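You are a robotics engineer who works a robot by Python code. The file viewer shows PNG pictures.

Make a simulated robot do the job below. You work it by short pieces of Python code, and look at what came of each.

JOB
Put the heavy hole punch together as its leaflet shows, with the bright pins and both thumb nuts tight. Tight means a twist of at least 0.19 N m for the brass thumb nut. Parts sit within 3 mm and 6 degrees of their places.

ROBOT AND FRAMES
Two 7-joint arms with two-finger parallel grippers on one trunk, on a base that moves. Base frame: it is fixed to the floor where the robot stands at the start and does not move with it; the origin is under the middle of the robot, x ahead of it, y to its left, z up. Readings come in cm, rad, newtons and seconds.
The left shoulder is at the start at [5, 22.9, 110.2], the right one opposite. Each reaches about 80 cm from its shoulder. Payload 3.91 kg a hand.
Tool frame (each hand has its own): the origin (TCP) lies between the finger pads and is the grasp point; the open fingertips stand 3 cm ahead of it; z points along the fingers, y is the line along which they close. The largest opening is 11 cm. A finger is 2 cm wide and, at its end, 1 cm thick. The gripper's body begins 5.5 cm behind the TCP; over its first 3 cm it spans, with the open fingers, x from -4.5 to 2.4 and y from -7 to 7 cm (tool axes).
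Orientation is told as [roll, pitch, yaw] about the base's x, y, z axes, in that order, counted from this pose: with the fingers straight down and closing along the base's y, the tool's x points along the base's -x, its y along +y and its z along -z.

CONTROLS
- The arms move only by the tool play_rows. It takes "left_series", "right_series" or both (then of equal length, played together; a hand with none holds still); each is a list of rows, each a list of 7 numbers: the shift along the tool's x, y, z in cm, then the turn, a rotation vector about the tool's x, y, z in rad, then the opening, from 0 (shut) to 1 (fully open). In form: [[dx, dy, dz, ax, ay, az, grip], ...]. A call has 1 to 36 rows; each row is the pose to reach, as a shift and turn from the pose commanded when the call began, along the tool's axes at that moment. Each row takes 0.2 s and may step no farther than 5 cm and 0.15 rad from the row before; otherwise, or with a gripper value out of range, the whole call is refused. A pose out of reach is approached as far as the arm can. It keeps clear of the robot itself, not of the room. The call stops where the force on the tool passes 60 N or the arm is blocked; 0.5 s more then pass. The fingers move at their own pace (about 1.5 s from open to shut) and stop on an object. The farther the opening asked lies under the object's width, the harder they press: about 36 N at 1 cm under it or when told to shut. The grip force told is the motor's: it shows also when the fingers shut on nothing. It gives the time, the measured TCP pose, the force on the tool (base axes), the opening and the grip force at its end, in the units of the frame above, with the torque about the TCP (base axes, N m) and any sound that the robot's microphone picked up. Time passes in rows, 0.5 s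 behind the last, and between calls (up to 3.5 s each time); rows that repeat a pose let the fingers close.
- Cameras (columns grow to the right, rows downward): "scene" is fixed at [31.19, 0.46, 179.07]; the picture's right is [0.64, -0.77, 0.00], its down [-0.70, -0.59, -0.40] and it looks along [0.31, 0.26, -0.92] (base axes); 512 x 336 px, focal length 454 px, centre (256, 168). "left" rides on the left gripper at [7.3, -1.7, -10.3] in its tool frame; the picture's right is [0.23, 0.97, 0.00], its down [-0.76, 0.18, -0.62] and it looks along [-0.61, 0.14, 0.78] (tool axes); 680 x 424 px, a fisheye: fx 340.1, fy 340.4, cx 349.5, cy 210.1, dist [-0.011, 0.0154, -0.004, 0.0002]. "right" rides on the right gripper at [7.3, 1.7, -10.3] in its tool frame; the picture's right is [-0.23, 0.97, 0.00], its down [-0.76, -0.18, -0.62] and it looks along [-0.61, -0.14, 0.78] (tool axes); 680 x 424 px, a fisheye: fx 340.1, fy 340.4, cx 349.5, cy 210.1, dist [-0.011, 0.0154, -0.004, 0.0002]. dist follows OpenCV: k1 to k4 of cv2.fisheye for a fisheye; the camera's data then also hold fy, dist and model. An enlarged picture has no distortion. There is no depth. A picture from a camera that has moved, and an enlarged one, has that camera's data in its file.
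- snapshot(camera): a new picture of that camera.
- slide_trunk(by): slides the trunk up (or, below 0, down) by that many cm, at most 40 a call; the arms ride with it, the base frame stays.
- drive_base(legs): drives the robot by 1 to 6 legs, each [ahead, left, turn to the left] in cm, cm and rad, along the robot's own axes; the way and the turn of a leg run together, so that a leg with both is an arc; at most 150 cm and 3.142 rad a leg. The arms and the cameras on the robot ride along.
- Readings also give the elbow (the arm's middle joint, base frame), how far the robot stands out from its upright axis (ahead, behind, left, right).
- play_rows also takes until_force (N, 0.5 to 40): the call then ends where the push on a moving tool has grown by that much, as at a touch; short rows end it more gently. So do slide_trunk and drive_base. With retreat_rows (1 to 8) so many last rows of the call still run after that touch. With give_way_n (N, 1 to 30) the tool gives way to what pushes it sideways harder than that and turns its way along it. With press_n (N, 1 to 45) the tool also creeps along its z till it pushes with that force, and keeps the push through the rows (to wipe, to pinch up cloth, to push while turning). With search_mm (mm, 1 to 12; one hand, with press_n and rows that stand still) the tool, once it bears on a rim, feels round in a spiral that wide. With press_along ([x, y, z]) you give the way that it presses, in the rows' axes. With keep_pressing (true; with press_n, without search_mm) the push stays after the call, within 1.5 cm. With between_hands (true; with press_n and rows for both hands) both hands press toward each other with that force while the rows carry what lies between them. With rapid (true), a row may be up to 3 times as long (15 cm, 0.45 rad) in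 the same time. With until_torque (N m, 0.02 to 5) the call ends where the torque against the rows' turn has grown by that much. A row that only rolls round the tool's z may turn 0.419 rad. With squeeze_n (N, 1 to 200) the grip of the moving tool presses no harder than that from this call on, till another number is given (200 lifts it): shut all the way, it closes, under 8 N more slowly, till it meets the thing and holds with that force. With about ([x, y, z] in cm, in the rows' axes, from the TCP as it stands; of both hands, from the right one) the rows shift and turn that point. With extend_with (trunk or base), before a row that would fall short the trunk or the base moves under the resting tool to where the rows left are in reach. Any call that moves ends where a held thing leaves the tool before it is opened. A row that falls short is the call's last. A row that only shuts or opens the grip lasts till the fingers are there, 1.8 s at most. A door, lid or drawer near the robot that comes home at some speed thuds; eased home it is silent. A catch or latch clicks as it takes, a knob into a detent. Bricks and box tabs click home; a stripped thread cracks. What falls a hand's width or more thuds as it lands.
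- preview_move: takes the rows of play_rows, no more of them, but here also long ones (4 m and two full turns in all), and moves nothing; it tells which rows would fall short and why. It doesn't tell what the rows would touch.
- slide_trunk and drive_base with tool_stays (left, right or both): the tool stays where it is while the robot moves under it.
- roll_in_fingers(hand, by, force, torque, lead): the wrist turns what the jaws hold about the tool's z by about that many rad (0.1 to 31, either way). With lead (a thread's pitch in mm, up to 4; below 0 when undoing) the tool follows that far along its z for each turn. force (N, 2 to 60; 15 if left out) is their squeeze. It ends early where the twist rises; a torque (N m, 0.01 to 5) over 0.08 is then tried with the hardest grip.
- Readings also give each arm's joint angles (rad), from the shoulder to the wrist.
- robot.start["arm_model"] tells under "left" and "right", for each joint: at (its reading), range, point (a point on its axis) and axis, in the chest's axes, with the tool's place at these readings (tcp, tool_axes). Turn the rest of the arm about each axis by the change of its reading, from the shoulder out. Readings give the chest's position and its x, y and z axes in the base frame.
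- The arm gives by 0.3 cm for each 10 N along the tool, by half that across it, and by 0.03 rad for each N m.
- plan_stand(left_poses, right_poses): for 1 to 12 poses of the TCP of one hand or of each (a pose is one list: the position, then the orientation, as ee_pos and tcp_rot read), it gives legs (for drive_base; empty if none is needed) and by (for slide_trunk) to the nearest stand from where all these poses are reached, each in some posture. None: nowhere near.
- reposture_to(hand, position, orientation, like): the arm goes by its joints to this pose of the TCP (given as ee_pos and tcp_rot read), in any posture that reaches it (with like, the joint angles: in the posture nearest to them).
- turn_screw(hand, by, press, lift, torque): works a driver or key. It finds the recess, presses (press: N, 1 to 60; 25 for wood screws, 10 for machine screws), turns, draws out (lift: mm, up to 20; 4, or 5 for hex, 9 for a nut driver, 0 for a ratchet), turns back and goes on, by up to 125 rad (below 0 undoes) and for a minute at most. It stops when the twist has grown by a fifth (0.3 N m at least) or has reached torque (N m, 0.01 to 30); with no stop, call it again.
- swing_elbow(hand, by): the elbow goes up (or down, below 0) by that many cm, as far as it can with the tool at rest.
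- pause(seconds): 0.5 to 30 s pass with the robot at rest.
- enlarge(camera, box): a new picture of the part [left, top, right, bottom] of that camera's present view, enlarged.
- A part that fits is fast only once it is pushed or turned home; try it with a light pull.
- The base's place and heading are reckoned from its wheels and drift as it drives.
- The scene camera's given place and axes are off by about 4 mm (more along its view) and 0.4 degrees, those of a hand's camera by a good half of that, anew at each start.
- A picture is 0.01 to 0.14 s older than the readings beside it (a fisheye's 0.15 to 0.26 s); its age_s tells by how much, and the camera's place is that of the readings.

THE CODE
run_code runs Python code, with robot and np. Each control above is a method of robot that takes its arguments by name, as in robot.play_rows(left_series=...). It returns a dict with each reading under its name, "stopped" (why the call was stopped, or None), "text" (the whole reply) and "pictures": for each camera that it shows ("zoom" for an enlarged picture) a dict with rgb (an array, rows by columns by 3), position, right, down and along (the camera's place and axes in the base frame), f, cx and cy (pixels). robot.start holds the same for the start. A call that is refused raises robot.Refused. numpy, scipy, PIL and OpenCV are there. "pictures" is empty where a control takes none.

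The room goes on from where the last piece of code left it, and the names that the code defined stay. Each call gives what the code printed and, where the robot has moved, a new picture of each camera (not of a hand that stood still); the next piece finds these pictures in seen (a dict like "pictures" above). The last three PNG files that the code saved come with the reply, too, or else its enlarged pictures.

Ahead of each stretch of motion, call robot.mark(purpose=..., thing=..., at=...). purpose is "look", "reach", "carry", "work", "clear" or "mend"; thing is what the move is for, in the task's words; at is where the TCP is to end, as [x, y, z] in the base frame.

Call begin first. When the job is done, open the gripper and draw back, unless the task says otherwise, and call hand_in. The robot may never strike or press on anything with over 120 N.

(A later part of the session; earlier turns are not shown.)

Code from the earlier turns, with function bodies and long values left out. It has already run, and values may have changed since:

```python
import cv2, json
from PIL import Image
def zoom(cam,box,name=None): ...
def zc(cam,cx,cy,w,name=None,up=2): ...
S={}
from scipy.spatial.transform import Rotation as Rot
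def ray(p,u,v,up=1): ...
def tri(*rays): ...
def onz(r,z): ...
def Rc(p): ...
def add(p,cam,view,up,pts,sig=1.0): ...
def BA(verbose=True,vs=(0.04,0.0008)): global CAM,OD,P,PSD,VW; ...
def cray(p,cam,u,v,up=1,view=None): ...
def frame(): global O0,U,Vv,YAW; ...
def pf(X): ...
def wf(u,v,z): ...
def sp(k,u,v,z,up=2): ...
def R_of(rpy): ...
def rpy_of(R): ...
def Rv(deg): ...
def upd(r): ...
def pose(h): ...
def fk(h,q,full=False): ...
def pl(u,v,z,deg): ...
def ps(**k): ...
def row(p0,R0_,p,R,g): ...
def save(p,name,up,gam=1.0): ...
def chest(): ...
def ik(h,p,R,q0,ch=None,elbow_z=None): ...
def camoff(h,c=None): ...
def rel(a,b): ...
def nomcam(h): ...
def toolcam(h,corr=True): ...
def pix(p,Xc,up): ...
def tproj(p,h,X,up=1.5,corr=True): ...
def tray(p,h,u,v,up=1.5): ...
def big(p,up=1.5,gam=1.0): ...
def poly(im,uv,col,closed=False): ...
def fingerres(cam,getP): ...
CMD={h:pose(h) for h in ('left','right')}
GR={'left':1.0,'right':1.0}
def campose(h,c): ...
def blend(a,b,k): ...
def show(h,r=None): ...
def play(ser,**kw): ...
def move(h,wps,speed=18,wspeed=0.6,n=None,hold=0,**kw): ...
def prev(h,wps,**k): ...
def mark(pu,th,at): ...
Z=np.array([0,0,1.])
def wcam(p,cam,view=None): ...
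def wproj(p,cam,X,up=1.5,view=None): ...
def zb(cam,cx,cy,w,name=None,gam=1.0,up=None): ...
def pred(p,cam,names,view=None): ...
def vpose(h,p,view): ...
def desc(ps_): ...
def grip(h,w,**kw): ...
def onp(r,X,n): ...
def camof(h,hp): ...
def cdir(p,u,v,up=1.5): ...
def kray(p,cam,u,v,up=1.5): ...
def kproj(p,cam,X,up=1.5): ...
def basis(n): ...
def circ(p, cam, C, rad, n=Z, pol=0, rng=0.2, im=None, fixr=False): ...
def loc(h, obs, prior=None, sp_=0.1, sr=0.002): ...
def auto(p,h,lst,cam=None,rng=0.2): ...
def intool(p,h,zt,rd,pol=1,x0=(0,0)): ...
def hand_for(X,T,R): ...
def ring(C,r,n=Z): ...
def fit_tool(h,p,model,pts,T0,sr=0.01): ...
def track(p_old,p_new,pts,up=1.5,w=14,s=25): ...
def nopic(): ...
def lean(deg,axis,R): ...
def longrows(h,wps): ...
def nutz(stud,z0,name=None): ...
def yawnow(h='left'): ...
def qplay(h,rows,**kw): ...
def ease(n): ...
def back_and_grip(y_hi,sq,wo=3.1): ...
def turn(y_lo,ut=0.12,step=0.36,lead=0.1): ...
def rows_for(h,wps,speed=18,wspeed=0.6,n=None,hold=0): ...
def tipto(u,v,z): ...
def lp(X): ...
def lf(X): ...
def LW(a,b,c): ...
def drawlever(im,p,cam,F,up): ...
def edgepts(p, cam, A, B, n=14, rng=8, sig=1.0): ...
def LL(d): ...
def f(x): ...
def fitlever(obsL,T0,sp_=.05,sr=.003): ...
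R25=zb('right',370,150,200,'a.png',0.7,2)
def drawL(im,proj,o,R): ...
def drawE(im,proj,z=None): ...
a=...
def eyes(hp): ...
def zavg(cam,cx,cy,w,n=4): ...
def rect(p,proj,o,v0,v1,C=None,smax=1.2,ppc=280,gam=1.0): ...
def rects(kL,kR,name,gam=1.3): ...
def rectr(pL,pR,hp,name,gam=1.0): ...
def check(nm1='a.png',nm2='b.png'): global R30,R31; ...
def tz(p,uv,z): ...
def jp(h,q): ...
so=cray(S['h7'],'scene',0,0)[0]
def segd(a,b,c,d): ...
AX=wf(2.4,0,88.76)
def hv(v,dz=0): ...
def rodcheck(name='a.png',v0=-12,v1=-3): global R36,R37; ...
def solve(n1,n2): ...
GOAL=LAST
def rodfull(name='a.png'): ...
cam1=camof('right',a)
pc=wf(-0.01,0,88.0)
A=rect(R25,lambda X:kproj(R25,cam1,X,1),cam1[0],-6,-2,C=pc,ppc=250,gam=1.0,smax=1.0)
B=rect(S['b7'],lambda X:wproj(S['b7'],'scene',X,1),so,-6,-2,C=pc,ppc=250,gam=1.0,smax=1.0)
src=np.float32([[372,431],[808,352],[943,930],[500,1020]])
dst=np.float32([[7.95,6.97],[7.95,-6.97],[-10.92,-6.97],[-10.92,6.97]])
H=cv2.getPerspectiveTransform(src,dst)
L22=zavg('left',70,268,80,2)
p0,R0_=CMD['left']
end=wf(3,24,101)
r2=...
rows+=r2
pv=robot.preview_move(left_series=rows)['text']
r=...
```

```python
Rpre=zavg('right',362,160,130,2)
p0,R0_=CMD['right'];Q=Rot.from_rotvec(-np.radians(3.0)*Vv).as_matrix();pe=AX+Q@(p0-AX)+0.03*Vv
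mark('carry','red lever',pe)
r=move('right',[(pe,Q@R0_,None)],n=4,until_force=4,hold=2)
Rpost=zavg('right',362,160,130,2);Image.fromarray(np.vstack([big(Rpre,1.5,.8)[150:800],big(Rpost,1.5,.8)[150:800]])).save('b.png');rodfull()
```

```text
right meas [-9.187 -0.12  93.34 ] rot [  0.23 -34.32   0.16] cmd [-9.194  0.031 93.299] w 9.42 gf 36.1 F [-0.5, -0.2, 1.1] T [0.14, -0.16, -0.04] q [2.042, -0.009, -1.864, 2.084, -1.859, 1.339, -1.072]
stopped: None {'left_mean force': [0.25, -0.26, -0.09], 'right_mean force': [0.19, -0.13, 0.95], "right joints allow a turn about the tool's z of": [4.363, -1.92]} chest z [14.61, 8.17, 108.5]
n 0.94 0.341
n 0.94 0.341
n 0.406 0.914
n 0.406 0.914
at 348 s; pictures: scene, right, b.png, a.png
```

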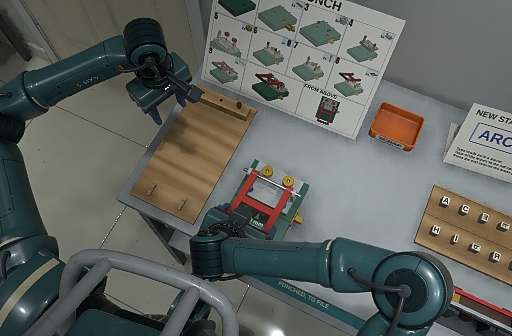

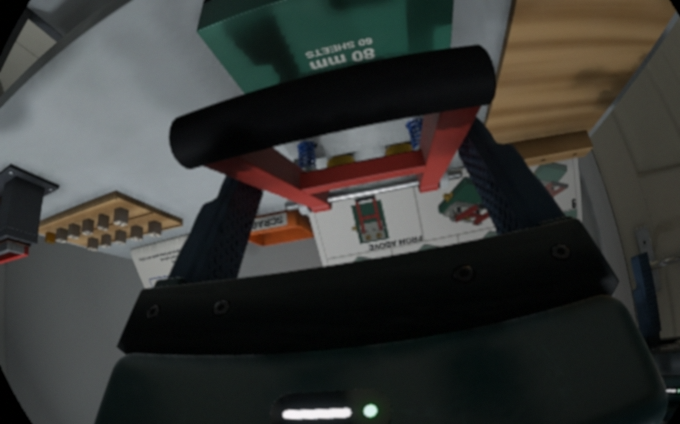

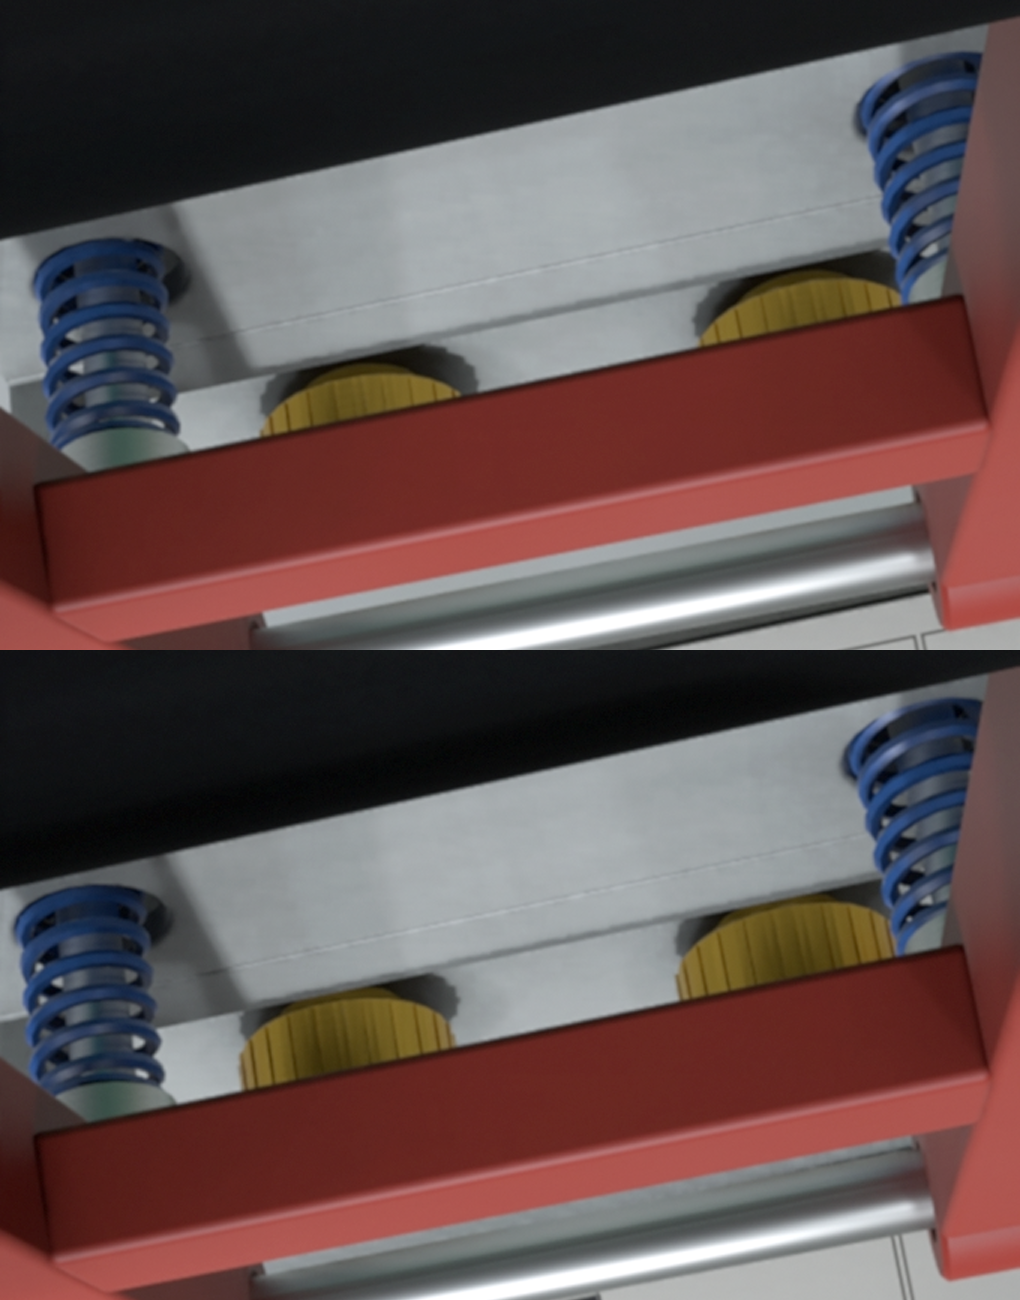

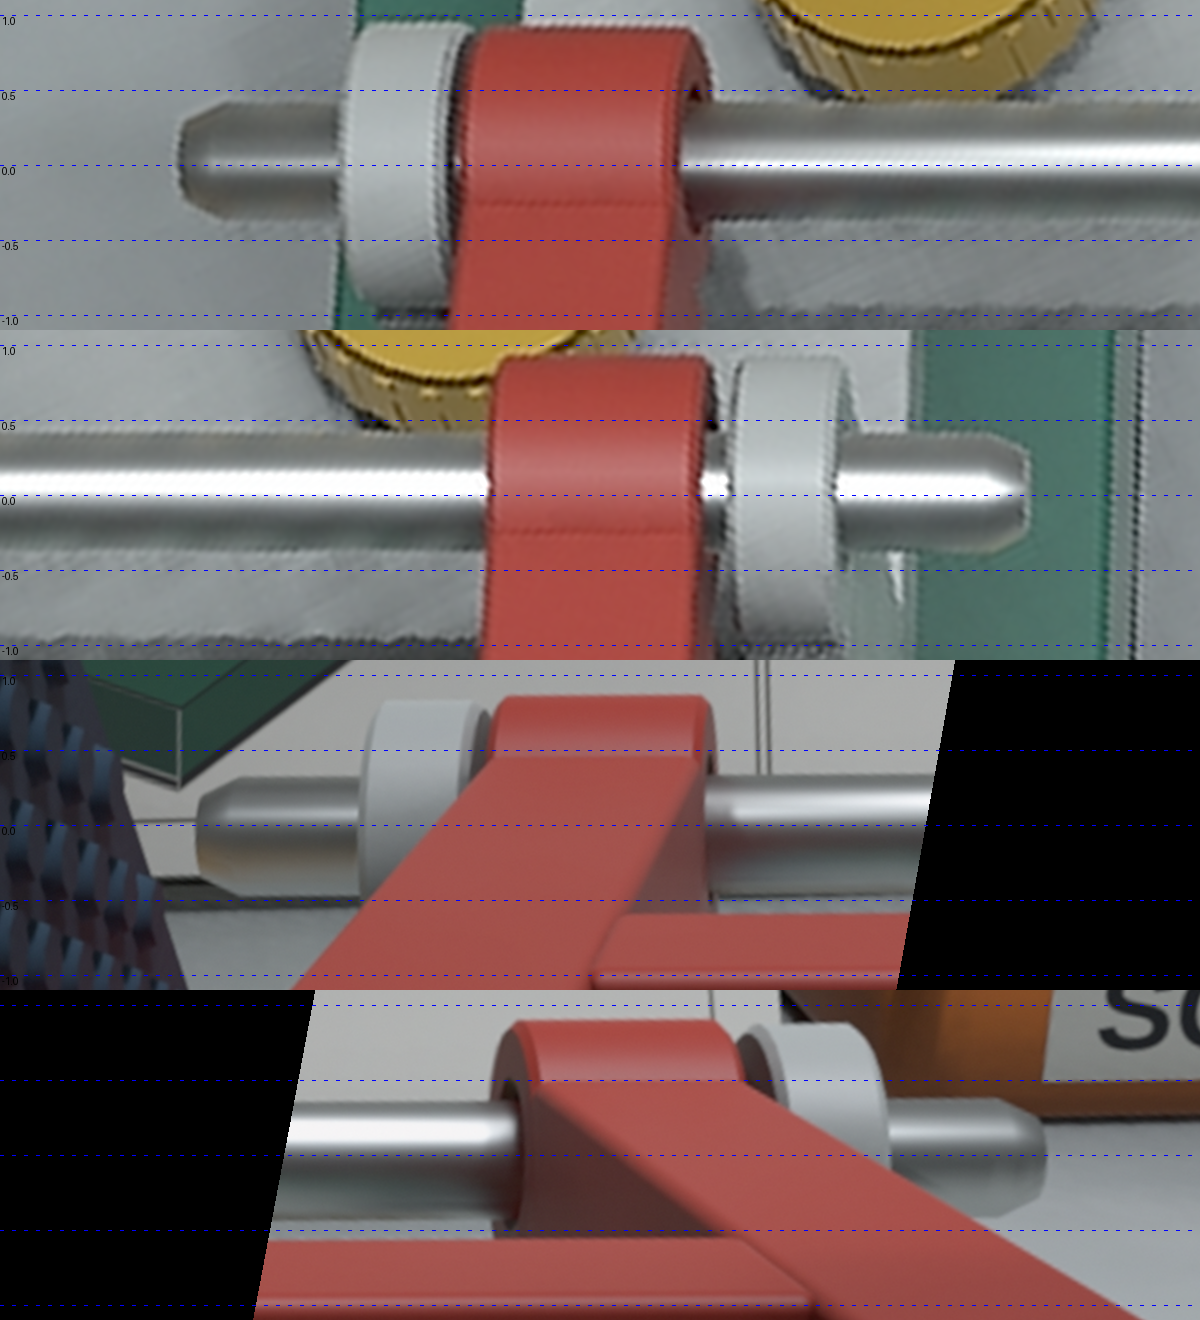

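```python
p0,R0_=CMD['right'];g0=GR['right'];end=wf(-8,-19,103)
Re=Rot.from_rotvec(np.radians(20)*Z).as_matrix()@R0_
mark('clear','red lever',end)
rows=[[0,0,0,0,0,0,9.4/11],[0,0,0,0,0,0,10.4/11],[0,0,0,0,0,0,1],[0,0,0,0,0,0,1],[0,0,0,0,0,0,1]]
GR['right']=1.0
rows+=rows_for('right',[(p0-3.5*R0_[:,2],None,11),(p0-6*R0_[:,2]+2*Z-3*Vv,None,11),(end,Re,11)],speed=14)
GR['right']=g0
pv=robot.preview_move(right_series=rows)['text'];print(len(rows),pv)
print([tuple(pf(p0+R0_@np.array(q[:3])).round(1).tolist()) for q in rows[4:]])
if 'every row' in pv:
    r=play({'right':rows});S['f2']=zb('scene',258,212,190,'b.png',.9)
    S['r6']=zavg('scene',258,176,85,2);S['r7']=zavg('scene',290,192,85,2)
    A=rect(S['r6'],lambda X:wproj(S['r6'],'scene',X,1),so,0,8,ppc=150,gam=.8,smax=1.1);A2=rect(S['r7'],lambda X:wproj(S['r7'],'scene',X,1),so,-8,0,ppc=150,gam=.8,smax=1.1);Image.fromarray(np.vstack([A,A2])).save('a.png')
```

```text
17 every row is in reach
[(-9.2, 0.0, 93.3), (-9.9, 0.1, 94.1), (-11.0, 0.1, 95.8), (-11.8, -0.7, 98.0), (-12.4, -2.5, 100.0), (-12.7, -4.3, 100.8), (-12.7, -6.2, 101.4), (-12.4, -8.3, 102.0), (-11.7, -10.7, 102.4), (-10.8, -13.2, 102.7), (-9.6, -16.0, 102.9), (-8.6, -18.0, 103.0), (-8.0, -19.0, 103.0)]
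right meas [ -8.049 -19.039 103.   ] rot [  0.29 -34.32  19.87] cmd [ -8. -19. 103.] w 10.98 gf 0.2 F [-0.1, 0.7, 0.8] T [0.02, -0.03, -0.02] q [2.129, 0.935, -1.733, 2.389, -1.655, 1.218, -2.056]
stopped: None {"right joints allow a turn about the tool's z of": [5.061, -0.873]} chest z [14.58, 8.09, 108.55]
n 0.94 0.341
n 0.94 0.341
at 352 s; pictures: scene, right, b.png, a.png
```

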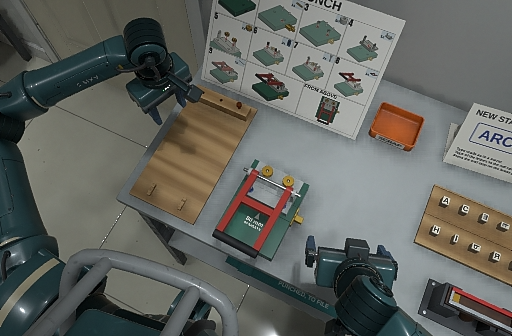

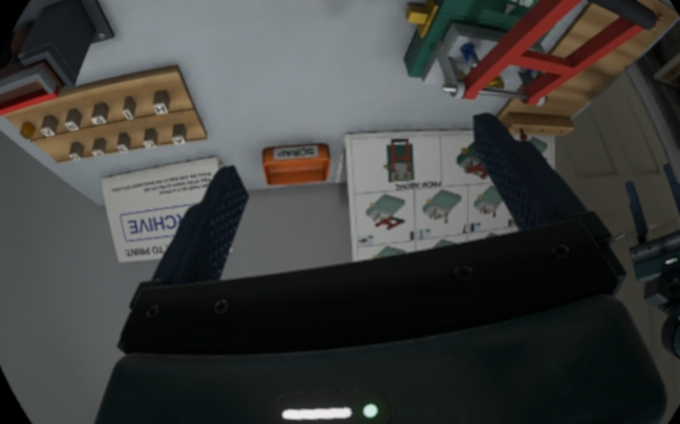

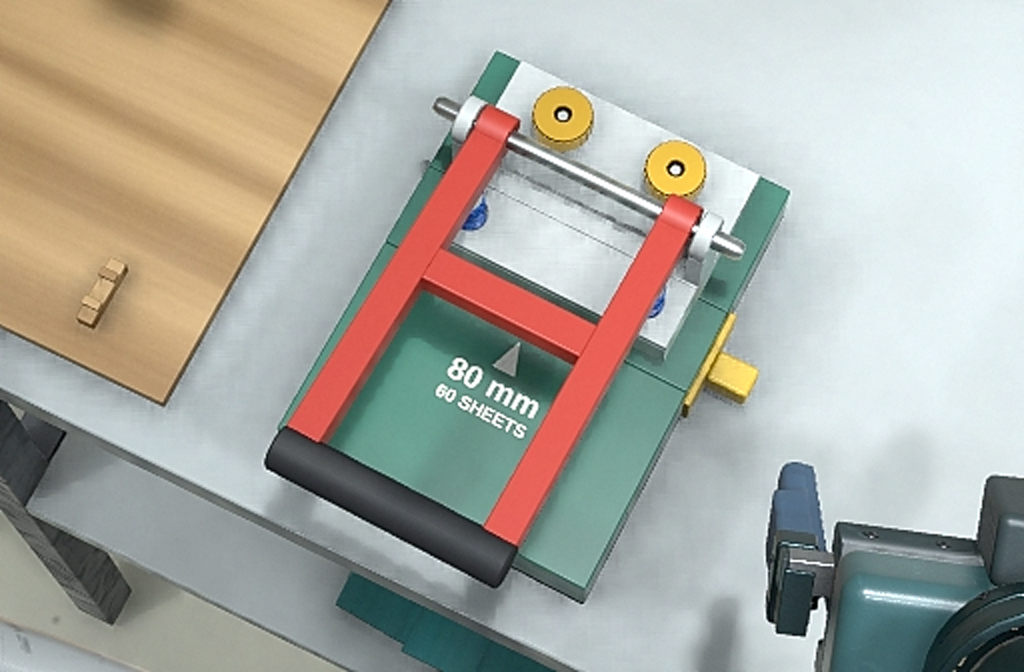

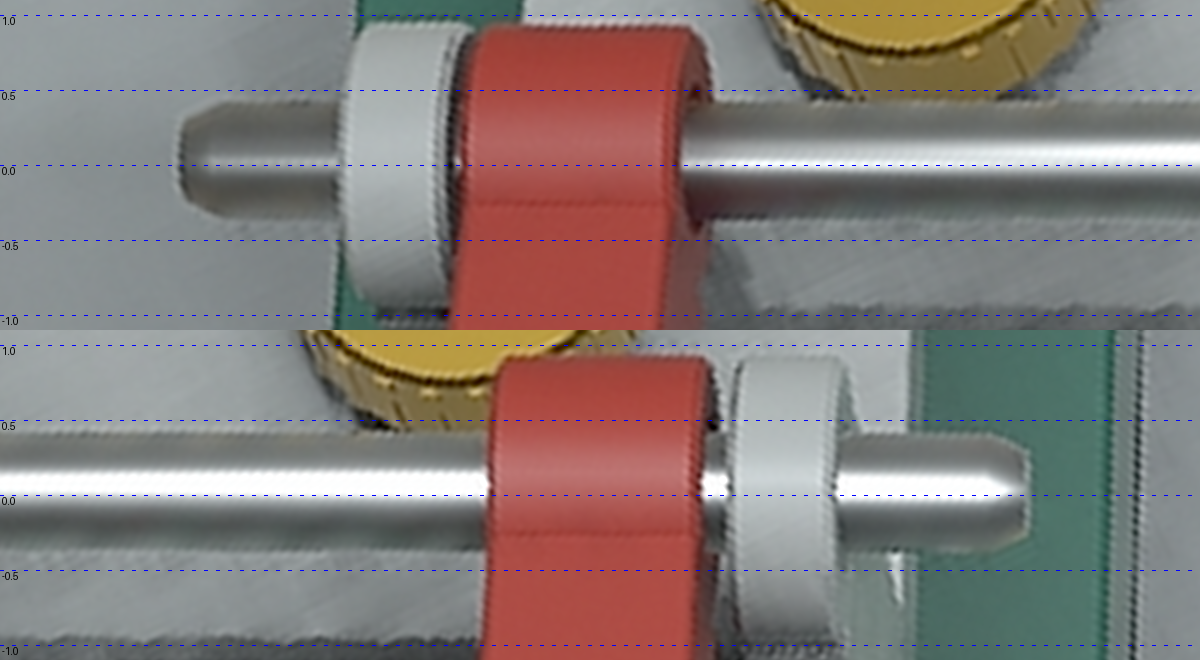

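```python
R40=zavg('right',520,60,250,2);Image.fromarray(big(R40,1.5,.7)).save('a.png')
R41=zavg('right',462,55,110,2);Image.fromarray(big(R41,1.5,.7)[::-1,::-1]).save('b.png')
pred(R40,'right',['BR','kc2','kf2','lnRR','lnFR','tri'])
zb('scene',300,62,200,'c.png',.9)
for uv,v in (((421,278),3.42),((586,352),-3.28)):
    X=onp(cray(S['f2'],'scene',*uv,2),wf(0,v,0),Vv);print(pf(X))
```

```text
{'BR': (42, 527), 'kc2': (76, 541), 'kf2': (180, 396), 'lnRR': (91, 420), 'lnFR': (135, 328), 'tri': (330, 305)}
[-4.83   3.42  90.531]
[-4.055 -3.28  88.928]
at 352 s; pictures: a.png, b.png, c.png
```

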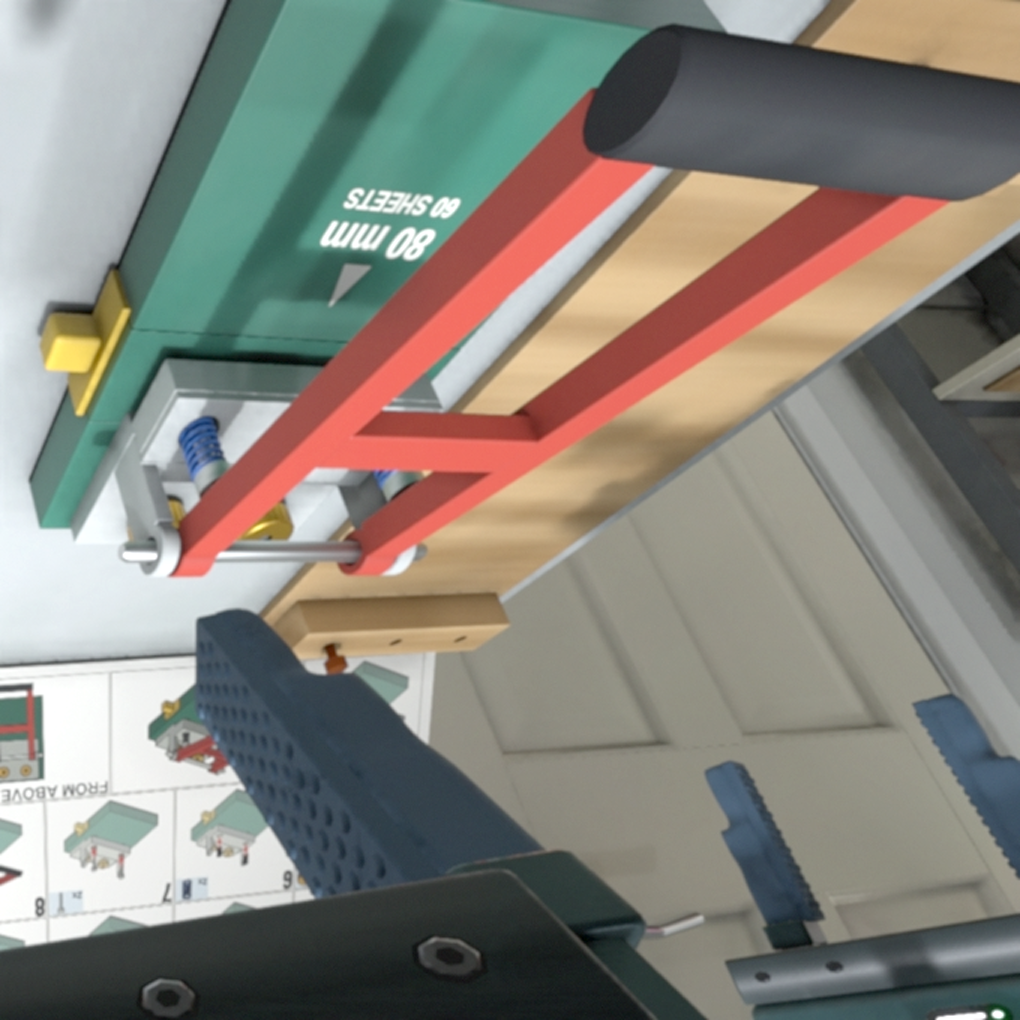

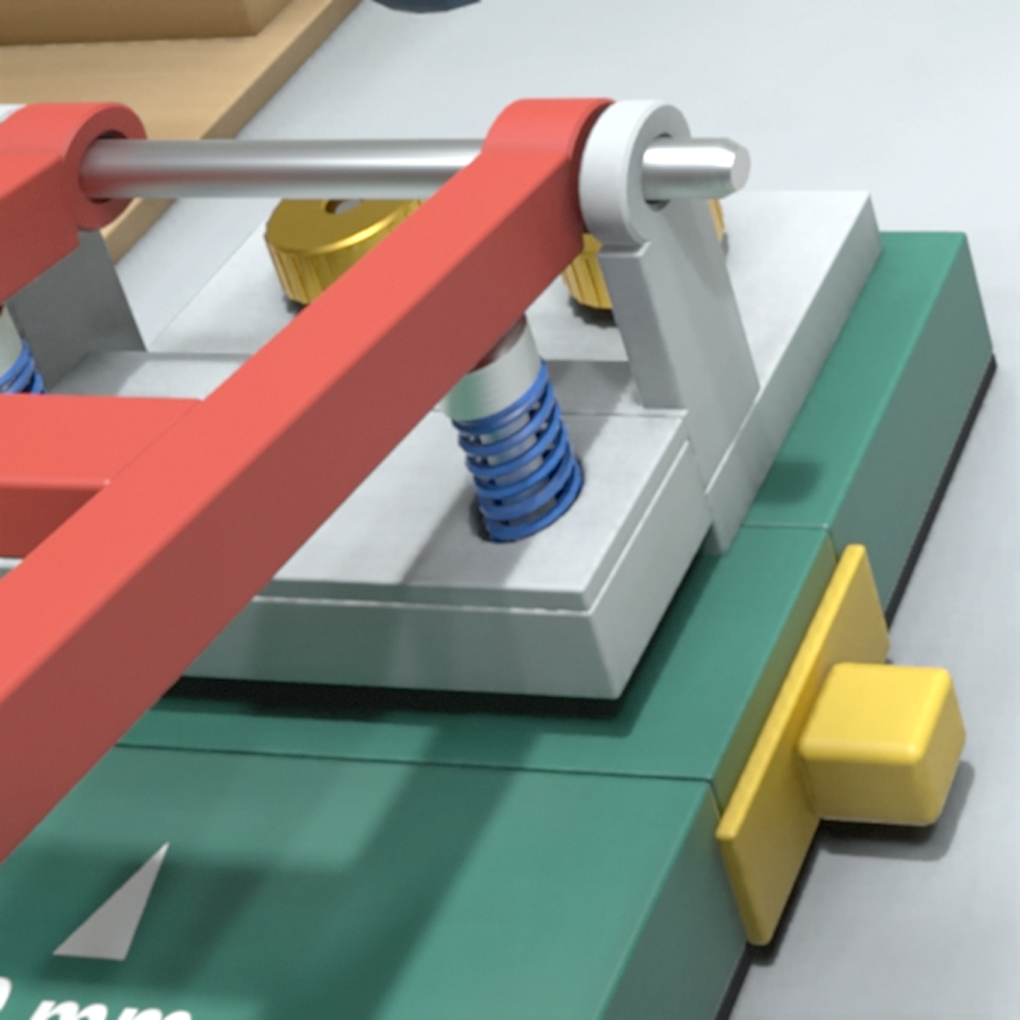

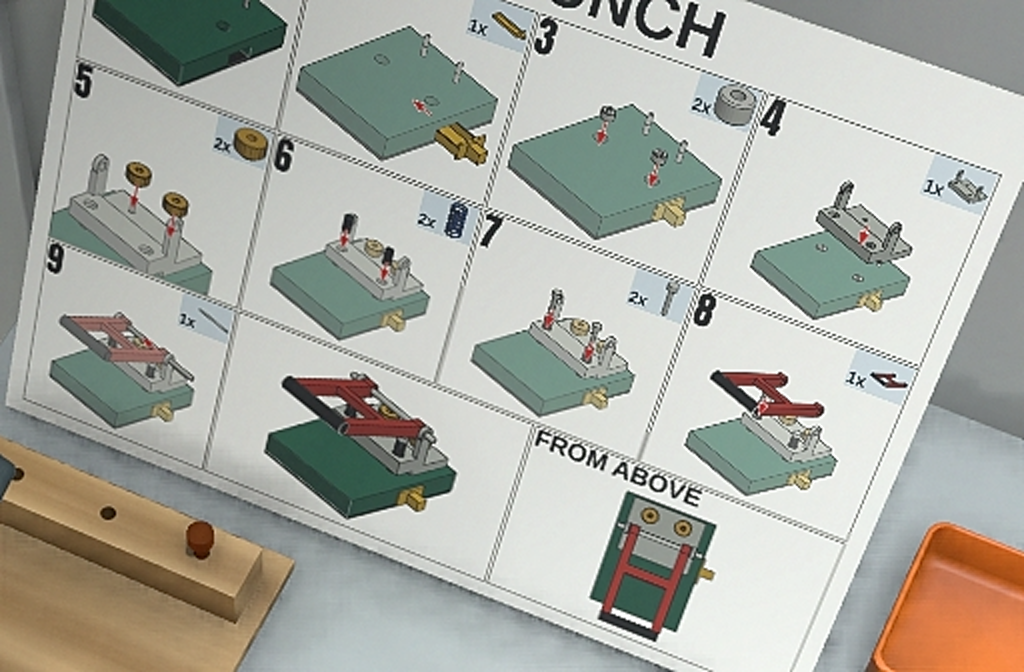

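```python
fl=lambda u,v:(1019-u,1019-v)
af=loc('right',[(R41,{'BR':fl(966,233),'kc2':fl(868,192),'lnRR':fl(831,527),'lnFR':fl(711,781),'tri':fl(168,842),'triL':fl(53,954),'triR':fl(125,960)})],sp_=.2,sr=.003)
cf_=camof('right',af);Hh=onp(kray(R40,cf_,632,90),wf(0,-4.64,0),Vv);h=pf(Hh);print(h,np.hypot(2.4-h[0],h[2]-88.8),np.degrees(np.arctan2(h[2]-88.83,2.42-h[0])))
e1=pf(onp(kray(R40,cf_,590,92),wf(0,-4.63,0),Vv));e2=pf(onp(kray(R41,cf_,*fl(581,252)),wf(0,-4.63,0),Vv));print(e1,e2,np.degrees(np.arctan2(e1[2]-e2[2],e2[0]-e1[0])))
cb=pf(tri(kray(R40,cf_,541,440),cray(S['f2'],'scene',421,278,2))[0]) if isinstance(tri(kray(R40,cf_,541,440),cray(S['f2'],'scene',421,278,2)),tuple) else pf(tri(kray(R40,cf_,541,440),cray(S['f2'],'scene',421,278,2)))
print(cb,np.degrees(np.arctan2(cb[2]-88.83,2.42-cb[0])-np.arctan2(.61,7.43)))
S['lf3']=zavg('scene',272,86,50,2);Image.fromarray(big(S['lf3'],2,.9)).save('a.png')
now=robot.snapshot(camera='scene')['pictures']['scene'];Image.fromarray(np.vstack([big(robot.start['pictures']['scene'],2,1),big(now,2,1)])).save('b.png')
```

```text
loc (array([ -8.096, -18.859, 102.884]), array([  0.01, -34.19,  20.07])) res [1.1 1.9 1.4 0.9 1.  0.1 0.6] cmd [ -8. -19. 103.]
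[-13.32   -4.64   91.595] 15.966535647579438 9.96269028076806
[-12.874  -4.63   90.782] [ 1.551 -4.63  88.097] 10.543288314738184
[-4.904  3.403 90.683] 9.505386602316577
at 352 s; pictures: a.png, b.png
```

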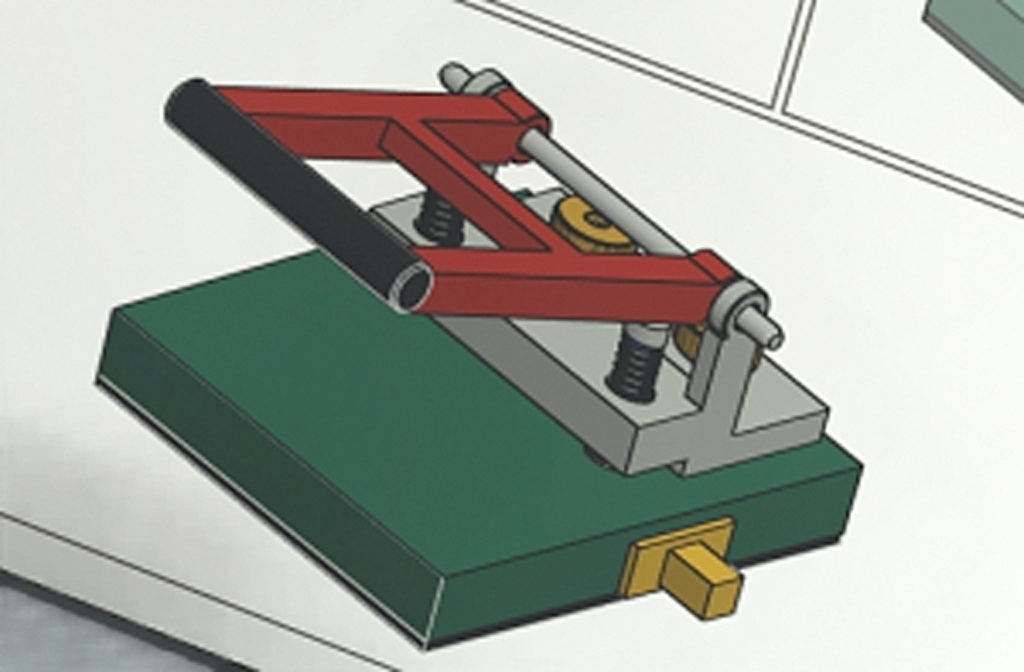

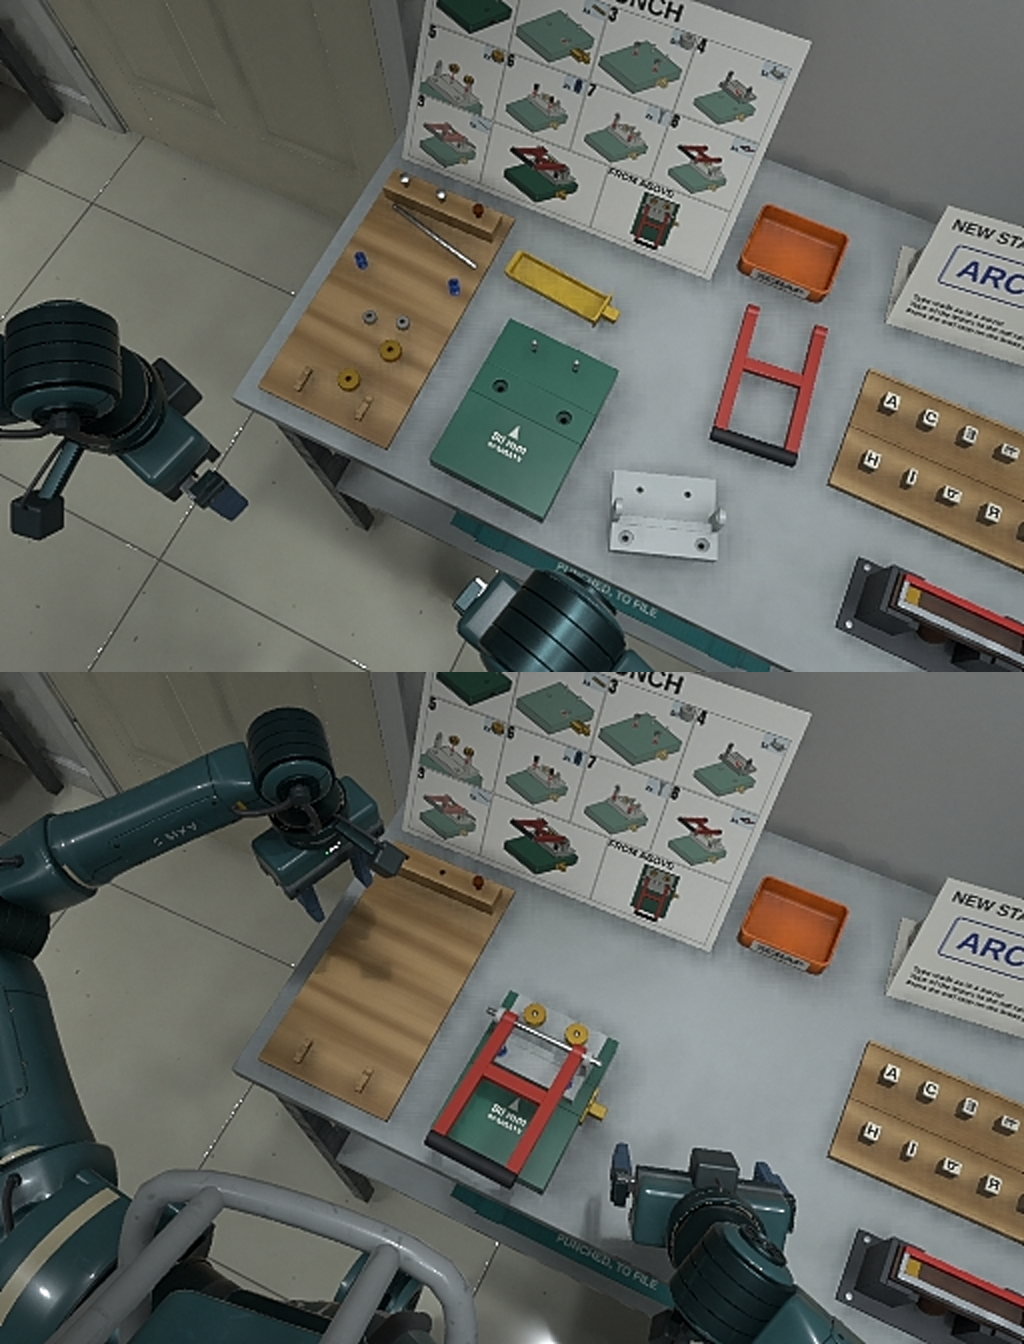

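Request:
hand_in()

```text
Handed in.
```

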